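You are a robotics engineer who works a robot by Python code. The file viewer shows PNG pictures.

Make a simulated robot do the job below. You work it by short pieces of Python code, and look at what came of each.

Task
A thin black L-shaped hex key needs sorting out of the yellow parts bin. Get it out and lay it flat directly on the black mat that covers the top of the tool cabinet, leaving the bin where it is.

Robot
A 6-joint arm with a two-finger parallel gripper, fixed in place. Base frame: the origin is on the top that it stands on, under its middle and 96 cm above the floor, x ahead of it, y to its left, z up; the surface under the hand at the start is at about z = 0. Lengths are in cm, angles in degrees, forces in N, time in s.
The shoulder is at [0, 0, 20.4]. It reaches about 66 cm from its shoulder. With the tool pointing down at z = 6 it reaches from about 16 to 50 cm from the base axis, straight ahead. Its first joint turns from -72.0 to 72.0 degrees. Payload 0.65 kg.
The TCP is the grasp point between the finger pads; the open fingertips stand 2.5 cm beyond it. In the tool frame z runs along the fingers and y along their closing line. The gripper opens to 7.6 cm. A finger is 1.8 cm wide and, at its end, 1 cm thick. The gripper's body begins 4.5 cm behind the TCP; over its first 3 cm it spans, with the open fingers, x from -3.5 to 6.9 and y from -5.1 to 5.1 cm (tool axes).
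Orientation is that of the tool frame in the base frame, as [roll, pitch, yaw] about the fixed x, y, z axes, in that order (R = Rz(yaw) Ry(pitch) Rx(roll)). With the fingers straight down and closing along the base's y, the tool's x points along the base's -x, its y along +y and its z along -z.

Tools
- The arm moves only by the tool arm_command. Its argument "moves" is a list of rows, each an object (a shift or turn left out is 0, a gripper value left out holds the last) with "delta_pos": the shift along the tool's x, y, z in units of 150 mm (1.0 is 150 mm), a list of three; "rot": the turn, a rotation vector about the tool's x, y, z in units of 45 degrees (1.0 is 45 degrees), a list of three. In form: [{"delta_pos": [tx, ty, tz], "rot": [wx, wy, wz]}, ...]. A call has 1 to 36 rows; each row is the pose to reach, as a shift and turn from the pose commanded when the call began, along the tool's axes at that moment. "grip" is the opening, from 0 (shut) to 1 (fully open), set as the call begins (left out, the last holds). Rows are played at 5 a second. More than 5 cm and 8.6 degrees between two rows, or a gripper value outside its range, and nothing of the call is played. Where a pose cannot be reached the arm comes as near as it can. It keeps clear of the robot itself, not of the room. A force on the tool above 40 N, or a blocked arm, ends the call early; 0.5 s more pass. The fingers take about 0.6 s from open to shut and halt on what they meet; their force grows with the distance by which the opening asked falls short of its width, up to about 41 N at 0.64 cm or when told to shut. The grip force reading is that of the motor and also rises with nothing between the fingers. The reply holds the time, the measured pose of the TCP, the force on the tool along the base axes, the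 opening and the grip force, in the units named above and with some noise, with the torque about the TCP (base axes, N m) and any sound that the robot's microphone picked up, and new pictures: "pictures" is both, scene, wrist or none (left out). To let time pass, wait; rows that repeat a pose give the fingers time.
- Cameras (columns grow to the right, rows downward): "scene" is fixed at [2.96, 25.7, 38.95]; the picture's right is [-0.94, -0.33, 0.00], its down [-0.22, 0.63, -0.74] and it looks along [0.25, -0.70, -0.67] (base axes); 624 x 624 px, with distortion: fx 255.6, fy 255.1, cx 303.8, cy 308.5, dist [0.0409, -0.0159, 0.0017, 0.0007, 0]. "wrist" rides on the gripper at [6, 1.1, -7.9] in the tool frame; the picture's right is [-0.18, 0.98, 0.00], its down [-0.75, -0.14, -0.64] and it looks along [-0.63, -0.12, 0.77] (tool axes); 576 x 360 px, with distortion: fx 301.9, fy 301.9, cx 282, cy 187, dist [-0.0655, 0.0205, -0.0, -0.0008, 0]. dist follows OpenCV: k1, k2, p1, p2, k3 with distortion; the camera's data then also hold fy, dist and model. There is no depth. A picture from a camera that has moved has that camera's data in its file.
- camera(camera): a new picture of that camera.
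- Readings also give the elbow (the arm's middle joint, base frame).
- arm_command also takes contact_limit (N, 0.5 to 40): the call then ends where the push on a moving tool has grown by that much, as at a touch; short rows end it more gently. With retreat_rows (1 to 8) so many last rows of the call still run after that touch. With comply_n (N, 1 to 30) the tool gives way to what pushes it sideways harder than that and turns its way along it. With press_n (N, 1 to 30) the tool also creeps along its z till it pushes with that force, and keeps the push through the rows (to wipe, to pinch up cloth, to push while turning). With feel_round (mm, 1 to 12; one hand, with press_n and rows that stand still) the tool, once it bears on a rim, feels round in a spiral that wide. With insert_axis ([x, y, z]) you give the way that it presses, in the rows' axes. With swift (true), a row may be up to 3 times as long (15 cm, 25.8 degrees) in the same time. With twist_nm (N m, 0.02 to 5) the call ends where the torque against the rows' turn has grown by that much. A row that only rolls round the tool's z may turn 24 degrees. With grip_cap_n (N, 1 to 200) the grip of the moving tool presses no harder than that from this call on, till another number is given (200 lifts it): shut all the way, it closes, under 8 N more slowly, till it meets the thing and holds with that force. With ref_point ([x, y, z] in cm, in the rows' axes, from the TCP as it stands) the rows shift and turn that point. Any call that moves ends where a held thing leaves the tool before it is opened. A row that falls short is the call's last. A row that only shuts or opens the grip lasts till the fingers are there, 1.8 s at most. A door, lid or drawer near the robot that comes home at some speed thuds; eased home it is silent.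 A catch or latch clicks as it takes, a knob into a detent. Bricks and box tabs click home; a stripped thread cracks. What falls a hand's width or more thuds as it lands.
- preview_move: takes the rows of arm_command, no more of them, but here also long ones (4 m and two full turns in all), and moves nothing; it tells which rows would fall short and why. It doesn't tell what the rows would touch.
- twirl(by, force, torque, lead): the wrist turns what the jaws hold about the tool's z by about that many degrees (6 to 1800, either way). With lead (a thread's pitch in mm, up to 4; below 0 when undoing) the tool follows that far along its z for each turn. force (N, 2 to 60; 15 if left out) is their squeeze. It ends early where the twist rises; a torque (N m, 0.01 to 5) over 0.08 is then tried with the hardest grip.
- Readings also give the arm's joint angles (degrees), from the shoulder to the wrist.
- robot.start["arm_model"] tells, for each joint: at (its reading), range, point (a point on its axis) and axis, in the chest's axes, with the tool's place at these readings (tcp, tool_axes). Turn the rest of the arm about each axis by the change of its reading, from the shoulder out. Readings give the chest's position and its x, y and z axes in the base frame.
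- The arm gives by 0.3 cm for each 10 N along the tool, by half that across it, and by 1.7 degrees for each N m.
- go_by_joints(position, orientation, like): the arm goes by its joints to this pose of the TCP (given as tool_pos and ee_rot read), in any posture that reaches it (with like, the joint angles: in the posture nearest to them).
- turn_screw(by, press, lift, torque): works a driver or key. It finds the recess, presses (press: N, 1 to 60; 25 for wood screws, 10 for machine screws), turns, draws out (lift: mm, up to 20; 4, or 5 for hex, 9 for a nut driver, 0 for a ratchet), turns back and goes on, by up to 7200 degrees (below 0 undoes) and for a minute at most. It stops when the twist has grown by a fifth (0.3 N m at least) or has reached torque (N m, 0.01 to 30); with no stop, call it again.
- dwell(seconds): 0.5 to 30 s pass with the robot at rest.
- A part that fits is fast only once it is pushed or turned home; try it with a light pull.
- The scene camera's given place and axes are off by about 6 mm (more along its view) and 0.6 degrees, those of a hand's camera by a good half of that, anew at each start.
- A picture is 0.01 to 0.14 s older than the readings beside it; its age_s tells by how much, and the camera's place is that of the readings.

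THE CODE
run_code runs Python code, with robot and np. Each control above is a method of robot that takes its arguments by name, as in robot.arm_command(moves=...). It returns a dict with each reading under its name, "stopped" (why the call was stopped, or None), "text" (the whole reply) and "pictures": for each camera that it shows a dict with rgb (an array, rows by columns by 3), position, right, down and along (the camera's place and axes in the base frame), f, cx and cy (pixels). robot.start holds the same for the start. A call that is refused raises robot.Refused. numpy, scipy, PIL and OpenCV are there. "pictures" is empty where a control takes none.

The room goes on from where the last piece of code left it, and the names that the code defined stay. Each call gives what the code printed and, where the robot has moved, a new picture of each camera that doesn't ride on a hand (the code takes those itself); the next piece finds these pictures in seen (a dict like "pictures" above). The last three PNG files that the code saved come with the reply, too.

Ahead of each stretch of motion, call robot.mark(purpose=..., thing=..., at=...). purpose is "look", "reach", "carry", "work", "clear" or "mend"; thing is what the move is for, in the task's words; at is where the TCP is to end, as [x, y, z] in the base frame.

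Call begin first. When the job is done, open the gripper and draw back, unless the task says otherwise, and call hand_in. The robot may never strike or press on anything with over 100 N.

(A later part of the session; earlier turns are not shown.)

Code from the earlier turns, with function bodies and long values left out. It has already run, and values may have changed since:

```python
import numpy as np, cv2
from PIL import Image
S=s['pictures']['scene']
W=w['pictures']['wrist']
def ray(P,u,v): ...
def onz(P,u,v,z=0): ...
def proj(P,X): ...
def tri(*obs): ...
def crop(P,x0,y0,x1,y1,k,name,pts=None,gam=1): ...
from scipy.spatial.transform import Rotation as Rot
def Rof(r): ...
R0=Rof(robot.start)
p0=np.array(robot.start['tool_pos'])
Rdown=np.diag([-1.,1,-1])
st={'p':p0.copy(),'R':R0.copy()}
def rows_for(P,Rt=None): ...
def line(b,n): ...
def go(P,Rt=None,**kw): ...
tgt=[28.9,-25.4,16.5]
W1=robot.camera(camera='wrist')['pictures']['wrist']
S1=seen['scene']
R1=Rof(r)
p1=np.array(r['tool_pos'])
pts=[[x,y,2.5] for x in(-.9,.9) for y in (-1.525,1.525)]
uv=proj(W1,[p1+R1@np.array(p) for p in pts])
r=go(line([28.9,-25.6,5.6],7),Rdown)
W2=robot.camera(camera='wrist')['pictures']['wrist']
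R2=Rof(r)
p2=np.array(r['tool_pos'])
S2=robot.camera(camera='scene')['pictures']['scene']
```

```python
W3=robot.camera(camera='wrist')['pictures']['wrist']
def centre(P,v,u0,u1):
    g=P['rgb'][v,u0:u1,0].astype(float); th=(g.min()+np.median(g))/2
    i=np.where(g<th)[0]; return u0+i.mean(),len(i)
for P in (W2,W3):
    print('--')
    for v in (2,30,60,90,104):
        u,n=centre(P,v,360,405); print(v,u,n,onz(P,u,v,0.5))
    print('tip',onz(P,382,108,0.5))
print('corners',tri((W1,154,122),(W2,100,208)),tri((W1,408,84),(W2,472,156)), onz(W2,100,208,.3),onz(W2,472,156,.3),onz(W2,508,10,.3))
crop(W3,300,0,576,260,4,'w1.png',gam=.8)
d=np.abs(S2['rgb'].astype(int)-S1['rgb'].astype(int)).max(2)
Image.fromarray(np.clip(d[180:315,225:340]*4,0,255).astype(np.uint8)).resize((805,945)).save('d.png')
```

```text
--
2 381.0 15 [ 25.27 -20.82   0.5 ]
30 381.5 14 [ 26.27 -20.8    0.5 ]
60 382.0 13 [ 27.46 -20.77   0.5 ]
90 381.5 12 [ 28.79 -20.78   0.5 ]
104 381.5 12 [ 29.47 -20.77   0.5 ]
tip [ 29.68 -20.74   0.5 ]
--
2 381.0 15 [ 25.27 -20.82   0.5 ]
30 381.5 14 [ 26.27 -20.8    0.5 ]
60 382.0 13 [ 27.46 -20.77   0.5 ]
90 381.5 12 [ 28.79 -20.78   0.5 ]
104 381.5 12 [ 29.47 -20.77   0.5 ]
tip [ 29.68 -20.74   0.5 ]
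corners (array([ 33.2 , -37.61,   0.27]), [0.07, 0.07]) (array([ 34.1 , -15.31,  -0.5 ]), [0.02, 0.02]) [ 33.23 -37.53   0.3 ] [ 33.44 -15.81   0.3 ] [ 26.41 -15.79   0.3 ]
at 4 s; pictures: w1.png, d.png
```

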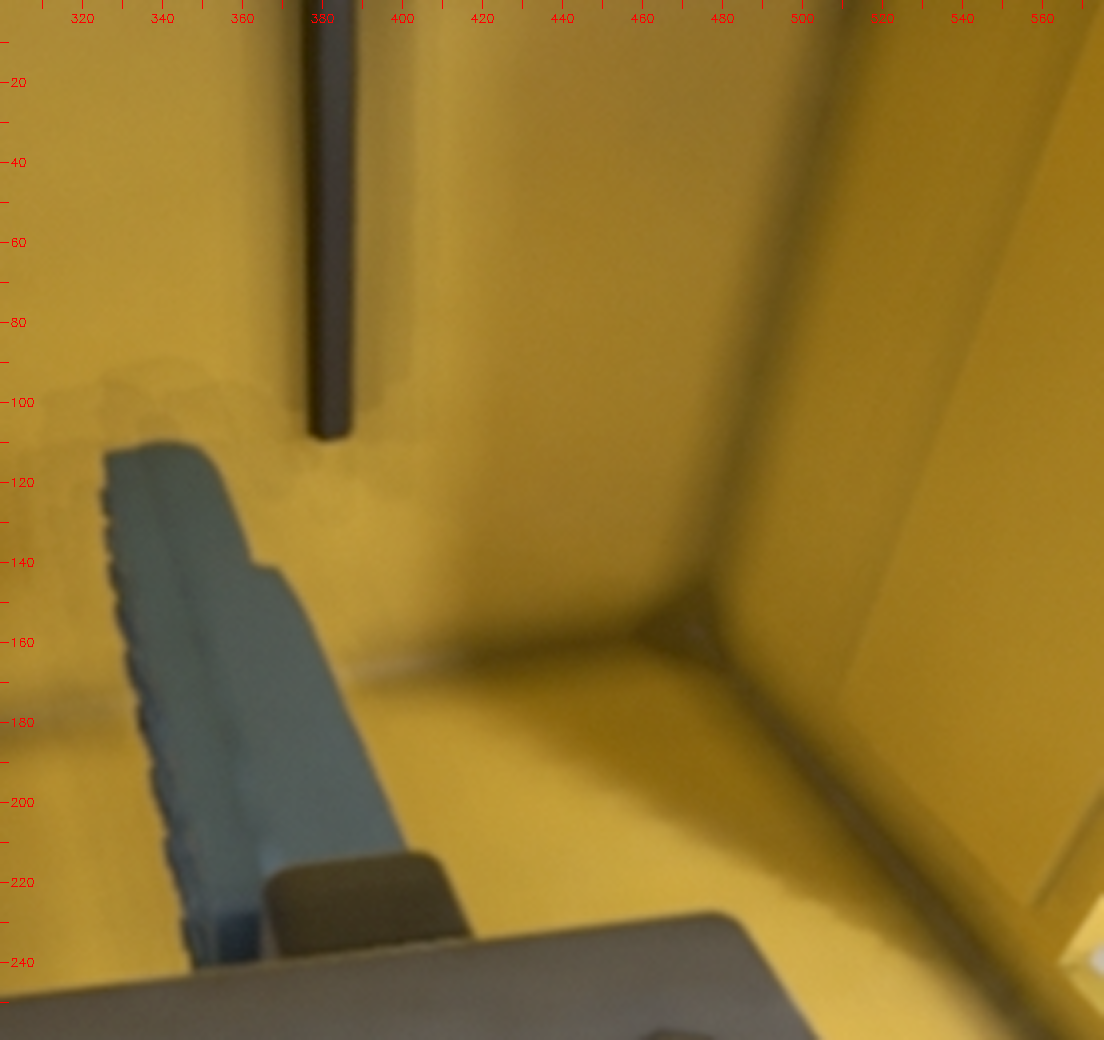

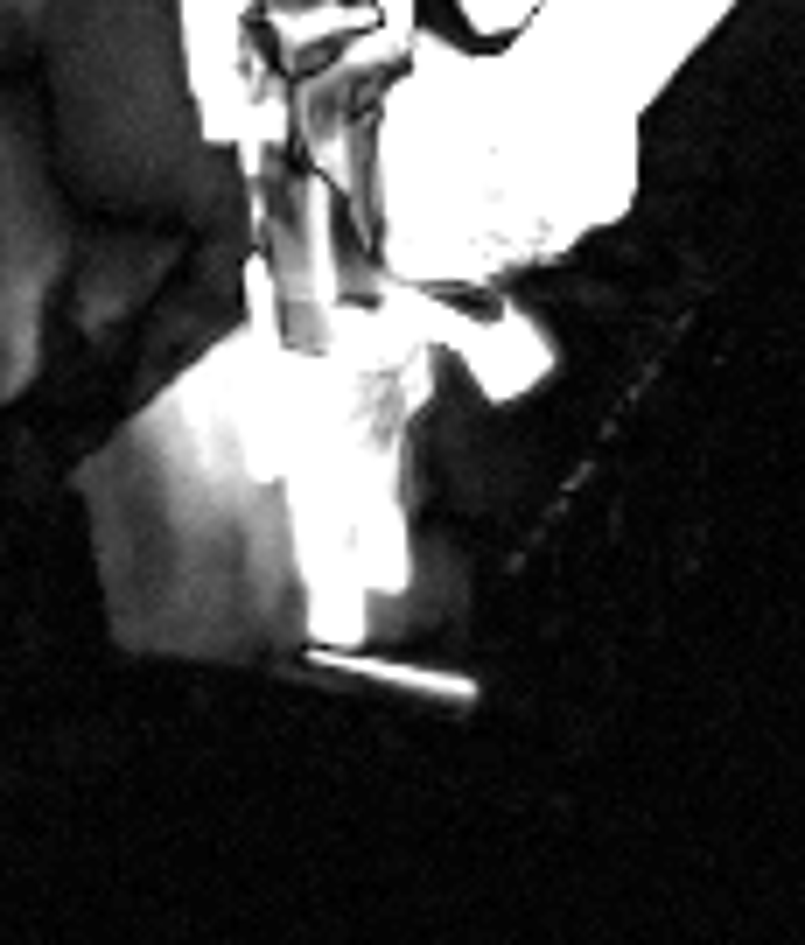

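```python
print('lip far',tri((W,212,197),(W1,443,108)), tri((W1,443,108),(W2,570,240)))
print('lip on 6.5',[onz(W1,*p,6.5) for p in [(452,0),(441,100),(461,0),(446,100)]])
# rail corners in the tool frame
def tool_ray(u,v):
    o,d=ray(W2,u,v); return R2.T@(o-p2),R2.T@d
for u,v in [(103,270),(482,228),(170,240),(408,213)]:
    o,d=tool_ray(u,v); print((u,v),[o+d*(z-o[2])/d[2] for z in (-4.5,-5,-5.5)])
for u,v in [(244.5,126),(325.5,113),(254,160),(328.5,150)]:
    o,d=tool_ray(u,v); print((u,v),o+d*(2.5-o[2])/d[2])
# camera housing against near wall, both as the scene camera sees them
def ony(P,u,v,y):
    o,d=ray(P,u,v); return o+d*(y-o[1])/d[1]
print('housing',ony(S,306.7,196.5,p0[1]+0.8)-p0,ony(S1,303,176,p1[1]+0.8)-p1,ony(S2,303.7,230.5,p2[1]+0.8)-p2)
print('finger mid',ony(S,249.8,275.5,p0[1]+4.8)-p0,ony(S1,268,230.5,p1[1]+2.5)-p1,ony(S2,272.5,271,p2[1]+2.5)-p2)
print('near wall inner top',[onz(S2,*p,z) for z in (12,12.3) for p in [(300,256.5),(310,242.5),(320,227)]])
print('near wall W',[onz(W,*p,12.25) for p in [(0,98),(50,86),(100,76)]])
```

```text
lip far (array([ 32.86, -15.54,   6.8 ]), [0.06, 0.06]) (array([ 32.81, -15.49,   6.72]), [0.04, 0.04])
lip on 6.5 [array([ 26.7 , -15.78,   6.5 ]), array([ 32.37, -15.63,   6.5 ]), array([ 26.78, -15.31,   6.5 ]), array([ 32.42, -15.3 ,   6.5 ])]
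(103, 270) [array([ 1.88, -2.9 , -4.5 ]), array([ 2.51, -2.25, -5.  ]), array([ 3.13, -1.61, -5.5 ])]
(482, 228) [array([ 1.79,  3.92, -4.5 ]), array([ 2.42,  3.53, -5.  ]), array([ 3.06,  3.14, -5.5 ])]
(170, 240) [array([ 2.48, -1.24, -4.5 ]), array([ 3.01, -0.85, -5.  ]), array([ 3.55, -0.45, -5.5 ])]
(408, 213) [array([ 2.39,  2.66, -4.5 ]), array([ 2.94,  2.46, -5.  ]), array([ 3.48,  2.26, -5.5 ])]
(244.5, 126) [ 0.76 -1.09  2.5 ]
(325.5, 113) [0.73 2.   2.5 ]
(254, 160) [-0.83 -1.12  2.5 ]
(328.5, 150) [-0.92  1.96  2.5 ]
housing [-8.05  0.8   8.44] [-7.81  0.8   8.43] [-7.97  0.8   8.39]
finger mid [-0.33  4.8  -2.78] [-0.09  2.5  -2.91] [-0.2   2.5  -2.87]
near wall inner top [array([ 19.03, -17.31,  12.  ]), array([ 19.02, -23.67,  12.  ]), array([ 19.24, -32.  ,  12.  ]), array([ 18.86, -16.83,  12.3 ]), array([ 18.84, -23.12,  12.3 ]), array([ 19.05, -31.35,  12.3 ])]
near wall W [array([ 19.39, -22.01,  12.25]), array([ 19.37, -18.8 ,  12.25]), array([ 19.44, -15.86,  12.25])]
at 4 s; pictures: none, as the robot has not moved
```

```python
robot.mark(purpose='reach',thing='hex key',at=[28.4,-21.25,2.85])
a=st['p'].copy(); b=np.array([28.45,-21.3,3.9])
P=[]
for i in range(1,7):
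    s=min(i/5,1); s=s*s*(3-2*s); t=(i/6)**2; t=t*t*(3-2*t)
    P.append([a[0]+(b[0]-a[0])*s,a[1]+(b[1]-a[1])*s,a[2]+(b[2]-a[2])*t])
r=go(P,Rdown,grip=0.3)
W4=robot.camera(camera='wrist')['pictures']['wrist']
for v in (2,30,60,90):
    u,n=centre(W4,v,250,315); print(v,u,n,onz(W4,u,v,0.5))
crop(W4,0,0,576,360,2,'w1.png',gam=.8)
```

```text
clock: 5.7
tool_pos: [28.47, -21.17, 3.94]
ee_rot: [-180.0, 0.0, 180.0]
ft_force: [0.7, -0.5, 0.2]
ft_torque: [0.03, 0.0, 0.01]
gripper_width: 2.23
grasp_force: 0.1
joint angles: [36.8, 39.2, 0.0, 140.1, 0.0, 90.1, -36.7]
elbow: [10.02, -7.87, 36.14]
joints allow a turn about the tool's z of: [200.0, -130.0]
chest position: [0.04, -0.1, 20.31]
chest axes: [[1.0, 0.0, 0.0], [0.0, 1.0, 0.0], [0.0, 0.0, 1.0]]
2 266.5 18 [ 23.97 -20.93   0.5 ]
30 272.0 17 [ 24.85 -20.93   0.5 ]
60 278.0 15 [ 25.88 -20.92   0.5 ]
90 284.0 15 [ 27.05 -20.91   0.5 ]
at 6 s; pictures: scene, w1.png
```

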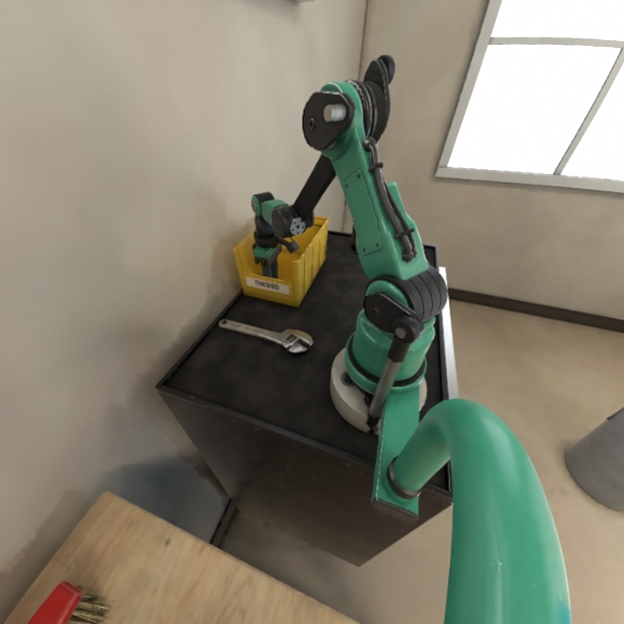

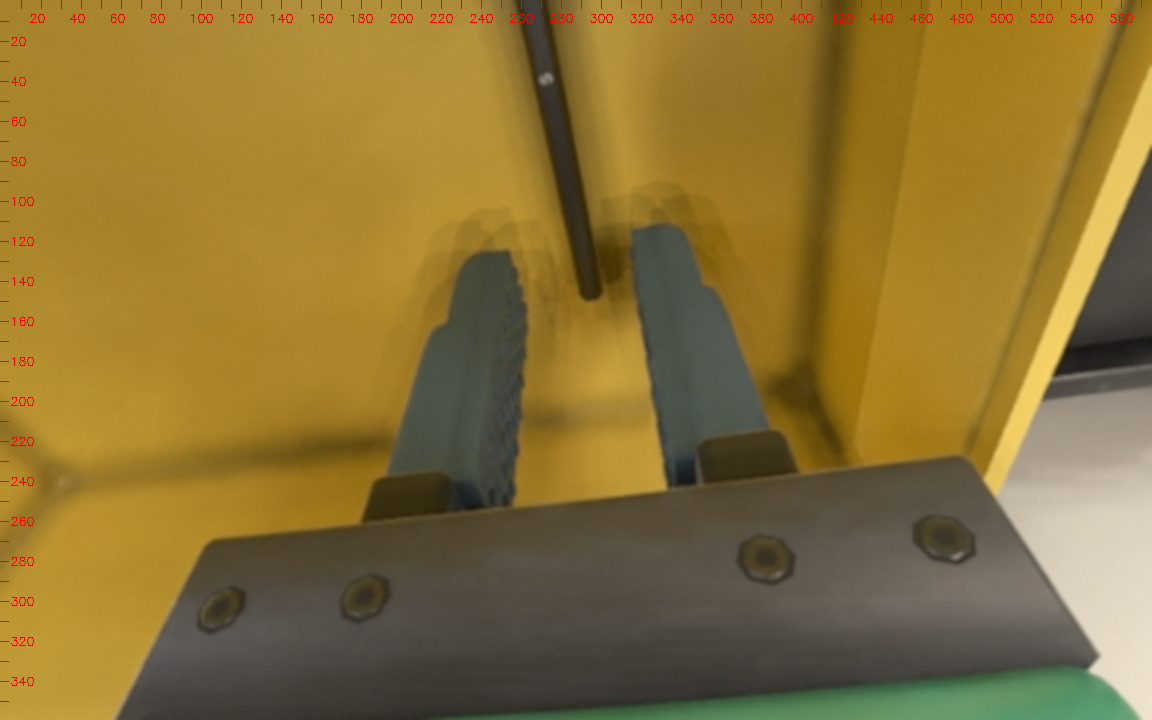

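```python
print(tri((W2,382,108),(W4,294.5,147.5)))
P=[[28.45,-21.38,z] for z in (3.5,3.2,3.0,2.85,2.7,2.55)]
r=go(P,Rdown,contact_limit=2.5)
W5=robot.camera(camera='wrist')['pictures']['wrist']
crop(W5,180,0,400,240,4,'w1.png',gam=.8)
```

```text
(array([ 29.37, -20.89,   1.07]), [0.01, 0.01])
clock: 7.4
tool_pos: [28.4, -21.34, 2.92]
ee_rot: [-180.0, 0.0, 180.0]
ft_force: [0.8, 0.4, 1.7]
ft_torque: [-0.04, -0.02, 0.0]
gripper_width: 2.23
grasp_force: 0.0
joint angles: [36.9, 41.7, 0.0, 142.3, 0.0, 90.0, -36.9]
elbow: [10.52, -7.83, 35.22]
joints allow a turn about the tool's z of: [200.0, -130.0]
chest position: [0.04, -0.1, 20.31]
chest axes: [[1.0, 0.0, 0.0], [0.0, 1.0, 0.0], [0.0, 0.0, 1.0]]
stopped in row 6: the force on the tool changed by as much as was asked; the commanded pose now lies on the row's line, as far along as the tool got
at 7 s; pictures: scene, w1.png
```

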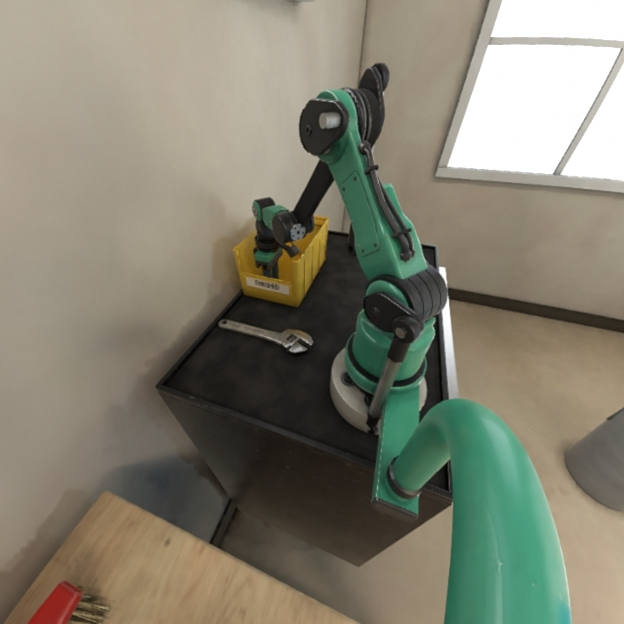

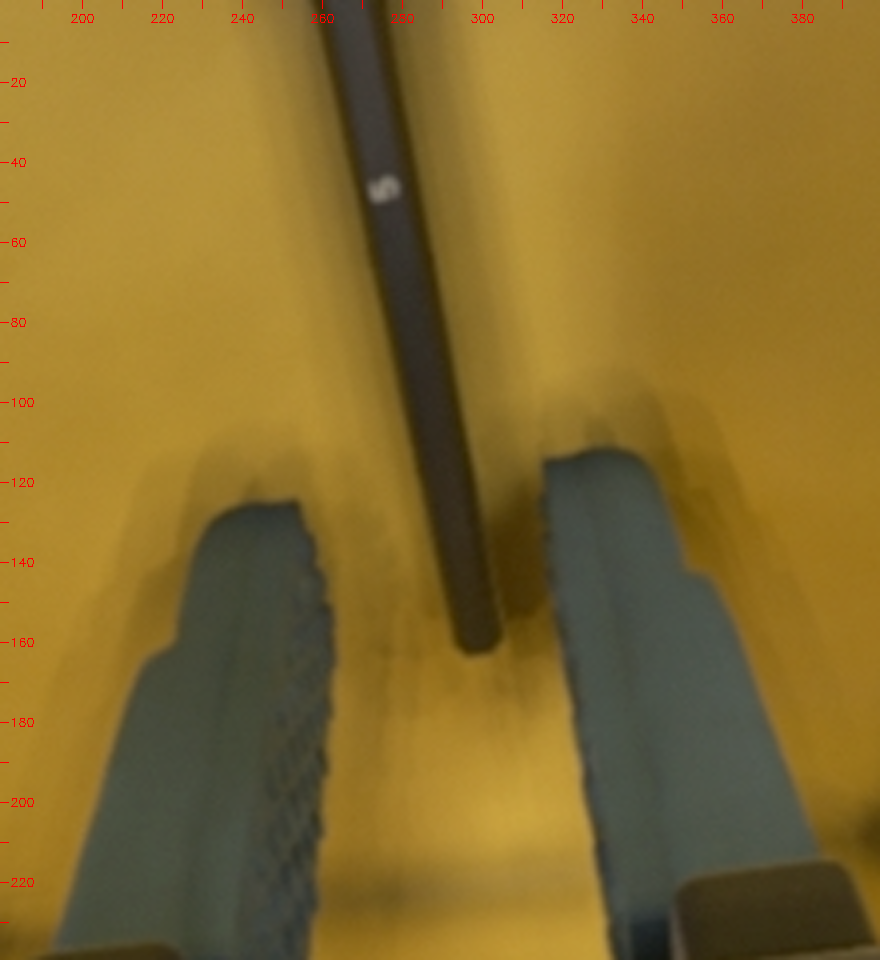

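```python
st['R']=Rdown.copy()
zc=r['tool_pos'][2]
p=st['p']+[0,0.05,0.06]
r=go([p,p,p,p],None,grip=0.0)
W6=robot.camera(camera='wrist')['pictures']['wrist']
crop(W6,180,0,400,240,4,'w1.png',gam=.8)
```

```text
clock: 8.8
tool_pos: [28.42, -21.35, 2.87]
ee_rot: [-180.0, -0.1, 180.0]
ft_force: [-0.5, -0.3, 0.0]
mean force: [0.56, 0.14, 0.28]
ft_torque: [0.05, -0.01, 0.01]
gripper_width: 0.43
grasp_force: 40.8
joint angles: [36.8, 41.5, 0.0, 142.5, 0.0, 90.1, -36.8]
elbow: [10.84, -7.98, 35.22]
joints allow a turn about the tool's z of: [200.0, -130.0]
chest position: [0.04, -0.1, 20.31]
chest axes: [[1.0, 0.0, 0.0], [0.0, 1.0, 0.0], [0.0, 0.0, 1.0]]
at 9 s; pictures: scene, w1.png
```

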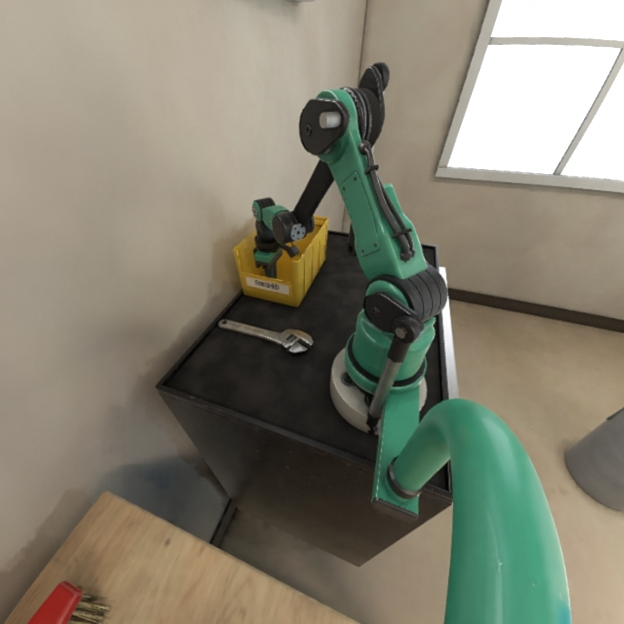

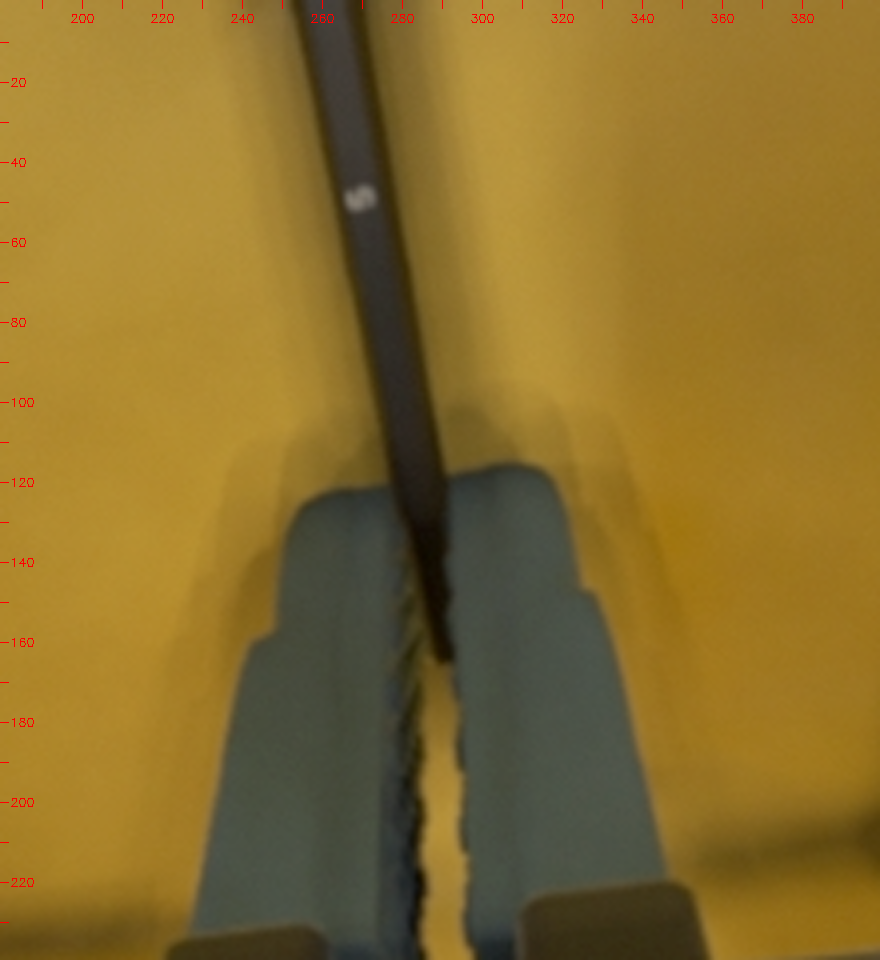

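```python
from scipy.interpolate import PchipInterpolator
def smooth(way,n):
    way=np.array([st['p']]+way,float); d=np.r_[0,np.cumsum(np.linalg.norm(np.diff(way,axis=0),axis=1))]
    f=PchipInterpolator(d/d[-1],way); s=np.arange(1,n+1)/n; s=s*s*(3-2*s)
    return list(f(s))
way=[[28.7,-21.3,8],[28.8,-21.2,14.5],[28.7,-19,17.2],[28.3,-14,17.6],[27.5,-7,16],[26.3,2,10.5],[26,4.3,6.5],[26,4.4,4.6]]
P=smooth(way,24); print(np.array(P))
robot.mark(purpose='carry',thing='hex key',at=[26,4.4,2.6])
r=go(P,Rdown)
W7=robot.camera(camera='wrist')['pictures']['wrist']
S7=robot.camera(camera='scene')['pictures']['scene']
crop(W7,0,0,576,360,2,'w1.png',gam=.6)
crop(S7,150,270,330,420,6,'s1.png',gam=.6)
```

```text
[[ 28.42 -21.29   3.2 ]
 [ 28.47 -21.29   3.85]
 [ 28.54 -21.3    4.88]
 [ 28.63 -21.3    6.26]
 [ 28.7  -21.3    7.95]
 [ 28.74 -21.29   9.96]
 [ 28.78 -21.26  12.23]
 [ 28.8  -21.2   14.49]
 [ 28.74 -19.79  16.79]
 [ 28.6  -17.49  17.42]
 [ 28.36 -14.61  17.59]
 [ 28.08 -11.87  17.39]
 [ 27.76  -9.15  16.71]
 [ 27.45  -6.6   15.86]
 [ 27.13  -4.13  14.83]
 [ 26.82  -1.82  13.57]
 [ 26.55   0.18  12.18]
 [ 26.33   1.74  10.78]
 [ 26.17   2.99   9.32]
 [ 26.04   3.92   7.81]
 [ 26.     4.3    6.51]
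 [ 26.     4.37   5.5 ]
 [ 26.     4.4    4.83]
 [ 26.     4.4    4.6 ]]
clock: 14.1
tool_pos: [26.07, 4.52, 4.35]
ee_rot: [-180.0, 0.0, 180.0]
ft_force: [-0.3, 0.7, -1.4]
ft_torque: [0.03, 0.01, -0.01]
gripper_width: 0.43
grasp_force: 40.6
joint angles: [-9.9, 21.9, 0.0, 153.5, 0.0, 90.0, 9.9]
elbow: [7.47, 1.57, 39.06]
joints allow a turn about the tool's z of: [160.0, -180.0]
chest position: [0.04, -0.1, 20.31]
chest axes: [[1.0, 0.0, 0.0], [0.0, 1.0, 0.0], [0.0, 0.0, 1.0]]
at 14 s; pictures: scene, w1.png, s1.png
```

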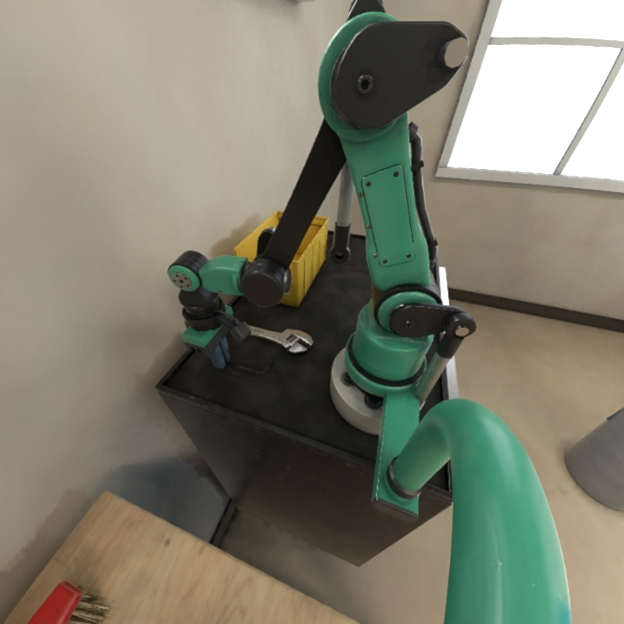

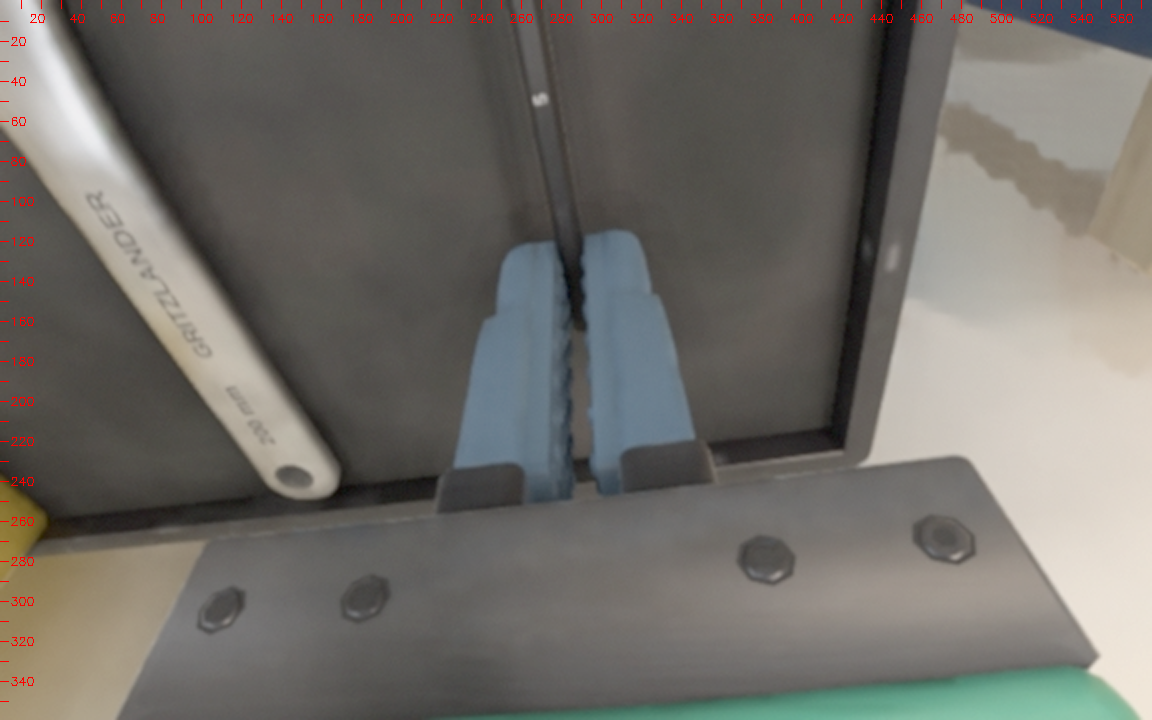

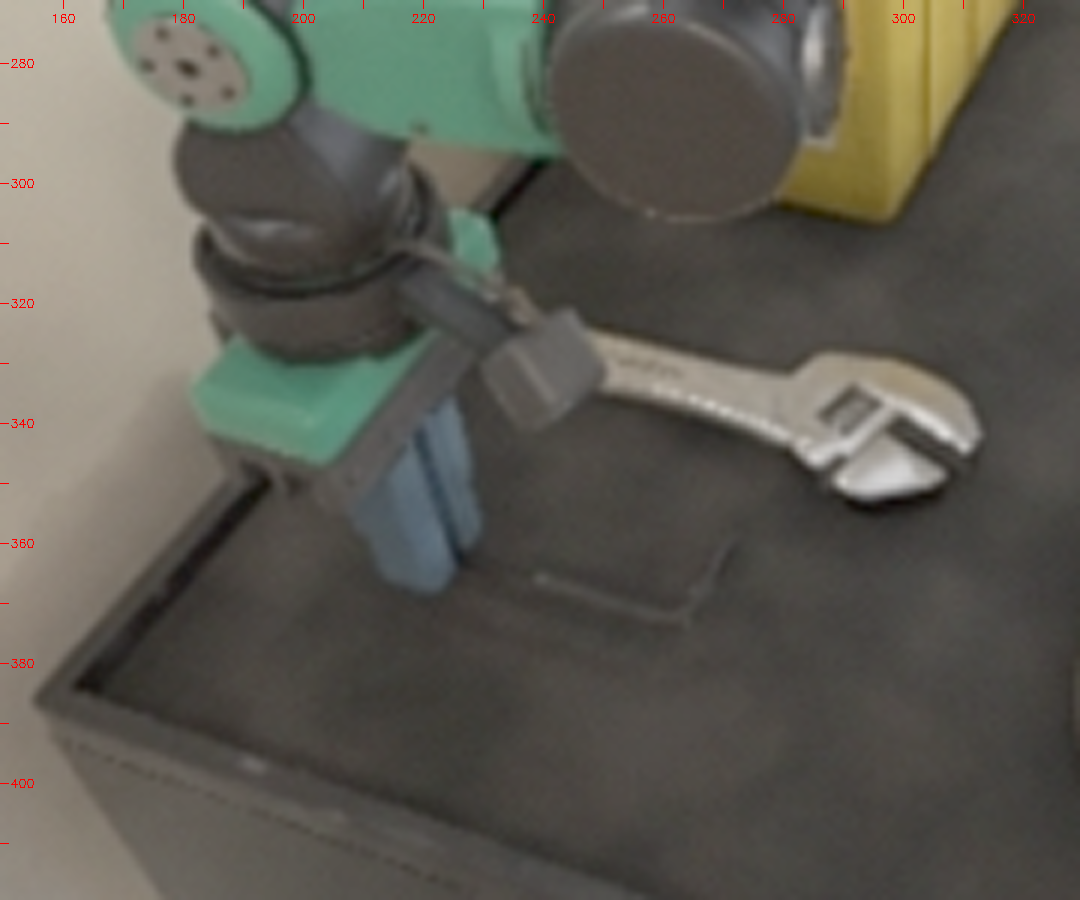

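```python
st['p']=np.array(r['tool_pos'])
x,y,_=st['p']
r=go([[x,y,z] for z in (3.85,3.35,2.95,2.7,2.55,2.4,2.25,2.1)],None,contact_limit=2.5)
W8=robot.camera(camera='wrist')['pictures']['wrist']
crop(W8,180,0,400,240,4,'w1.png',gam=.6)
```

```text
clock: 16.4
tool_pos: [26.06, 4.5, 2.6]
ee_rot: [-180.0, 0.0, 180.0]
ft_force: [0.9, -0.2, 0.3]
ft_torque: [0.01, 0.0, 0.01]
gripper_width: 0.43
grasp_force: 40.7
joint angles: [-9.7, 28.8, 0.0, 160.2, 0.0, 90.0, 9.8]
elbow: [9.65, 1.72, 37.96]
joints allow a turn about the tool's z of: [160.0, -180.0]
chest position: [0.04, -0.1, 20.31]
chest axes: [[1.0, 0.0, 0.0], [0.0, 1.0, 0.0], [0.0, 0.0, 1.0]]
stopped in row 8: the force on the tool changed by as much as was asked; the commanded pose now lies on the row's line, as far along as the tool got
at 16 s; pictures: scene, w1.png
```

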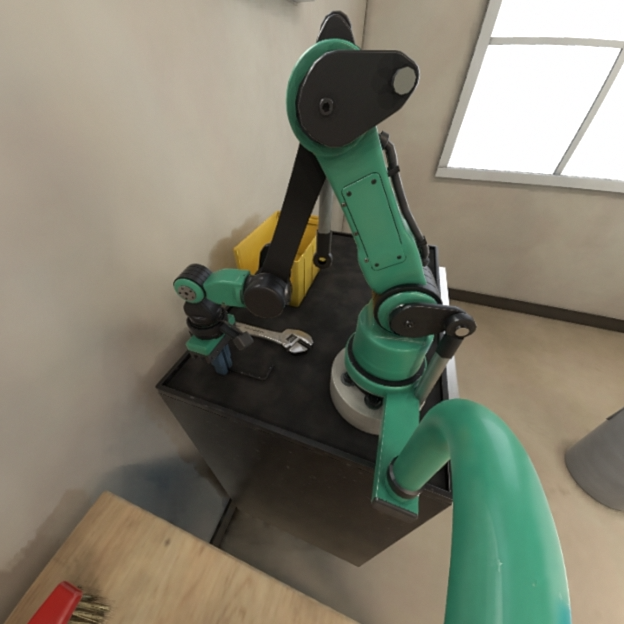

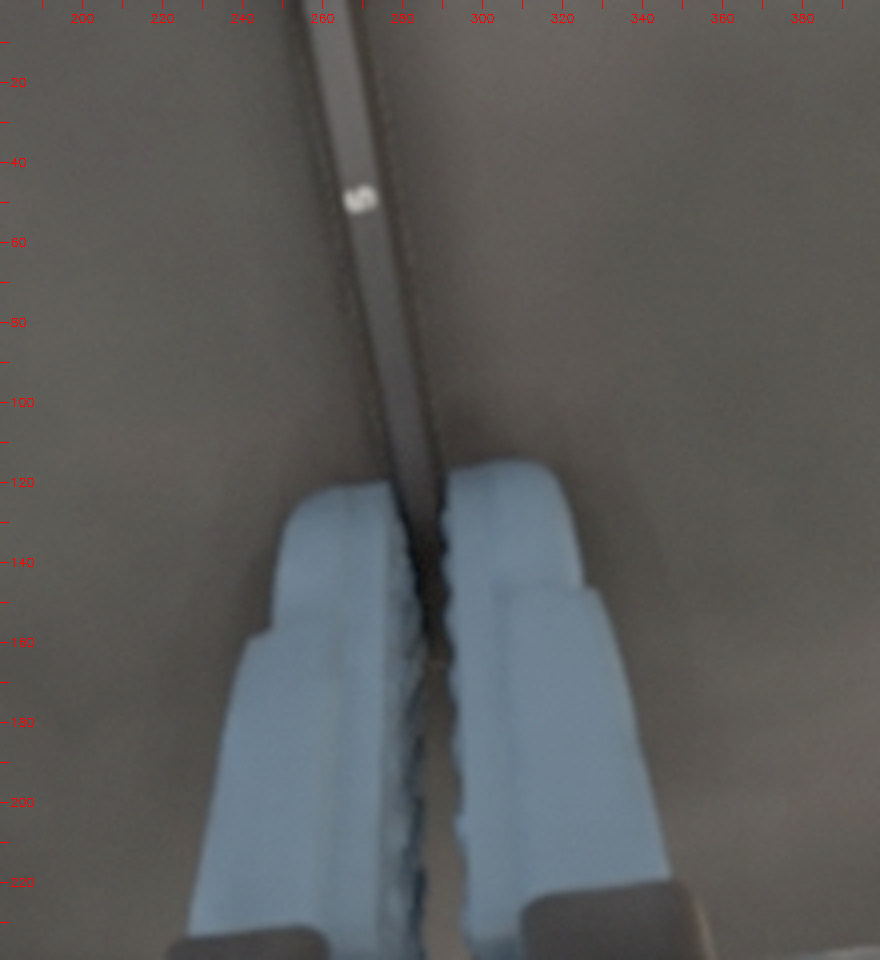

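```python
st['R']=Rdown.copy()
p=st['p'].copy()
P=[p,p+[0,0,0.03],p+[0,0,0.08],p+[0,0,0.15]]+smooth([p+[0,0,3],p+[-2,-0.5,9],[20.5,3,16]],9)
robot.mark(purpose='clear',thing='hex key',at=[20.5,3,16])
r=go(P,None,grip=1.0)
W9=robot.camera(camera='wrist')['pictures']['wrist']
S9=robot.camera(camera='scene')['pictures']['scene']
crop(W9,0,0,576,360,2,'w1.png',gam=.6)
crop(S9,150,200,340,420,5,'s1.png',gam=.6)
```

```text
clock: 20.2
tool_pos: [20.42, 2.93, 15.91]
ee_rot: [-180.0, 0.0, 180.0]
ft_force: [-0.4, 0.6, 0.5]
ft_torque: [0.0, -0.03, -0.01]
gripper_width: 7.61
grasp_force: 0.0
joint angles: [-8.1, -25.0, 0.0, 107.5, 0.0, 90.0, 8.1]
elbow: [-8.56, -0.89, 38.46]
joints allow a turn about the tool's z of: [160.0, -180.0]
chest position: [0.04, -0.1, 20.31]
chest axes: [[1.0, 0.0, 0.0], [0.0, 1.0, 0.0], [0.0, 0.0, 1.0]]
at 20 s; pictures: scene, w1.png, s1.png
```

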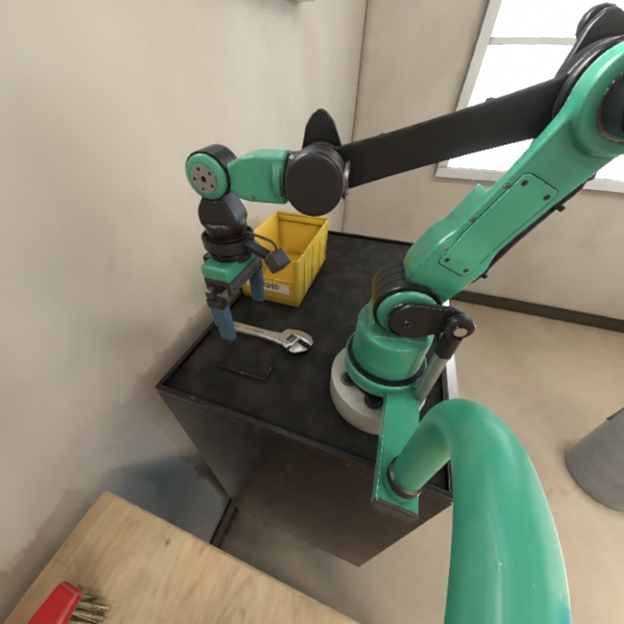

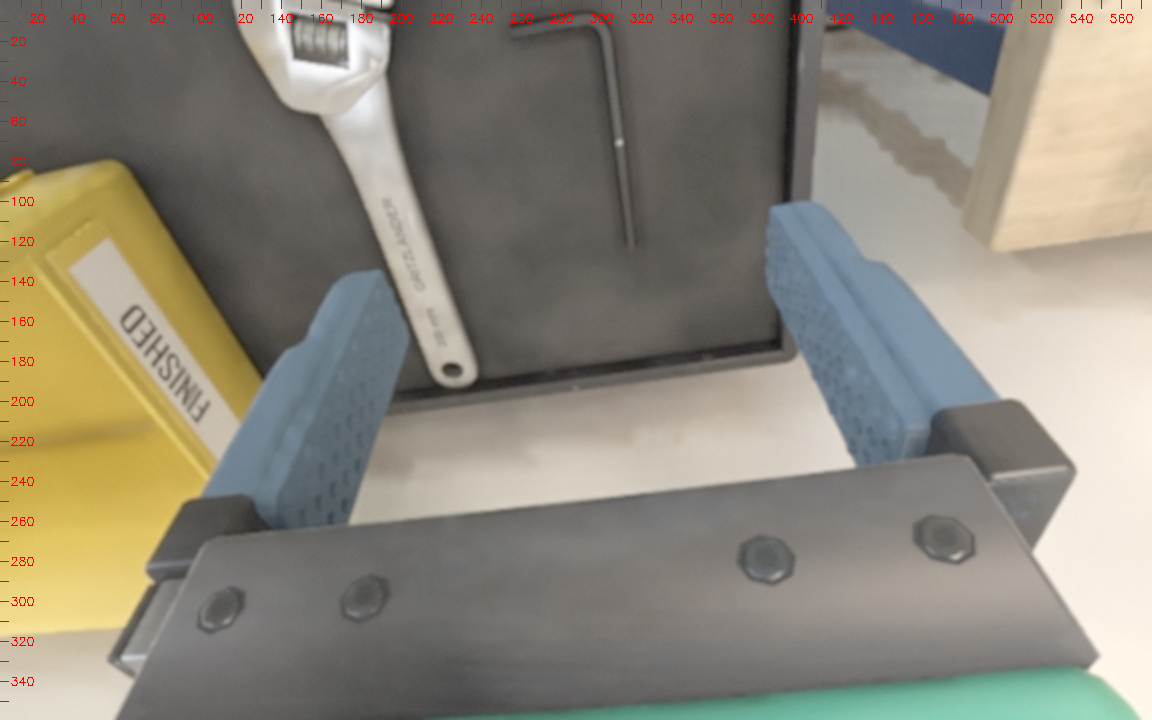

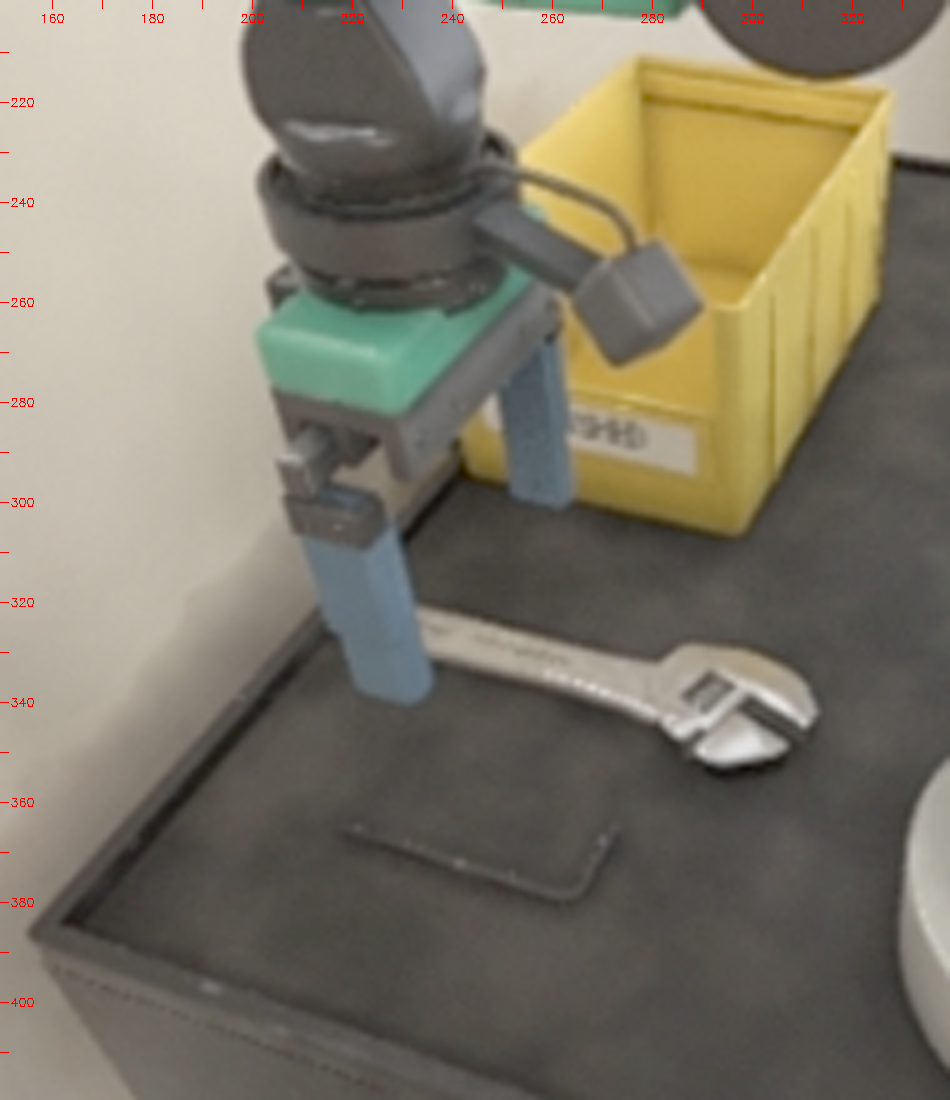

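Request:
hand_in()

```text
Handed in.
```

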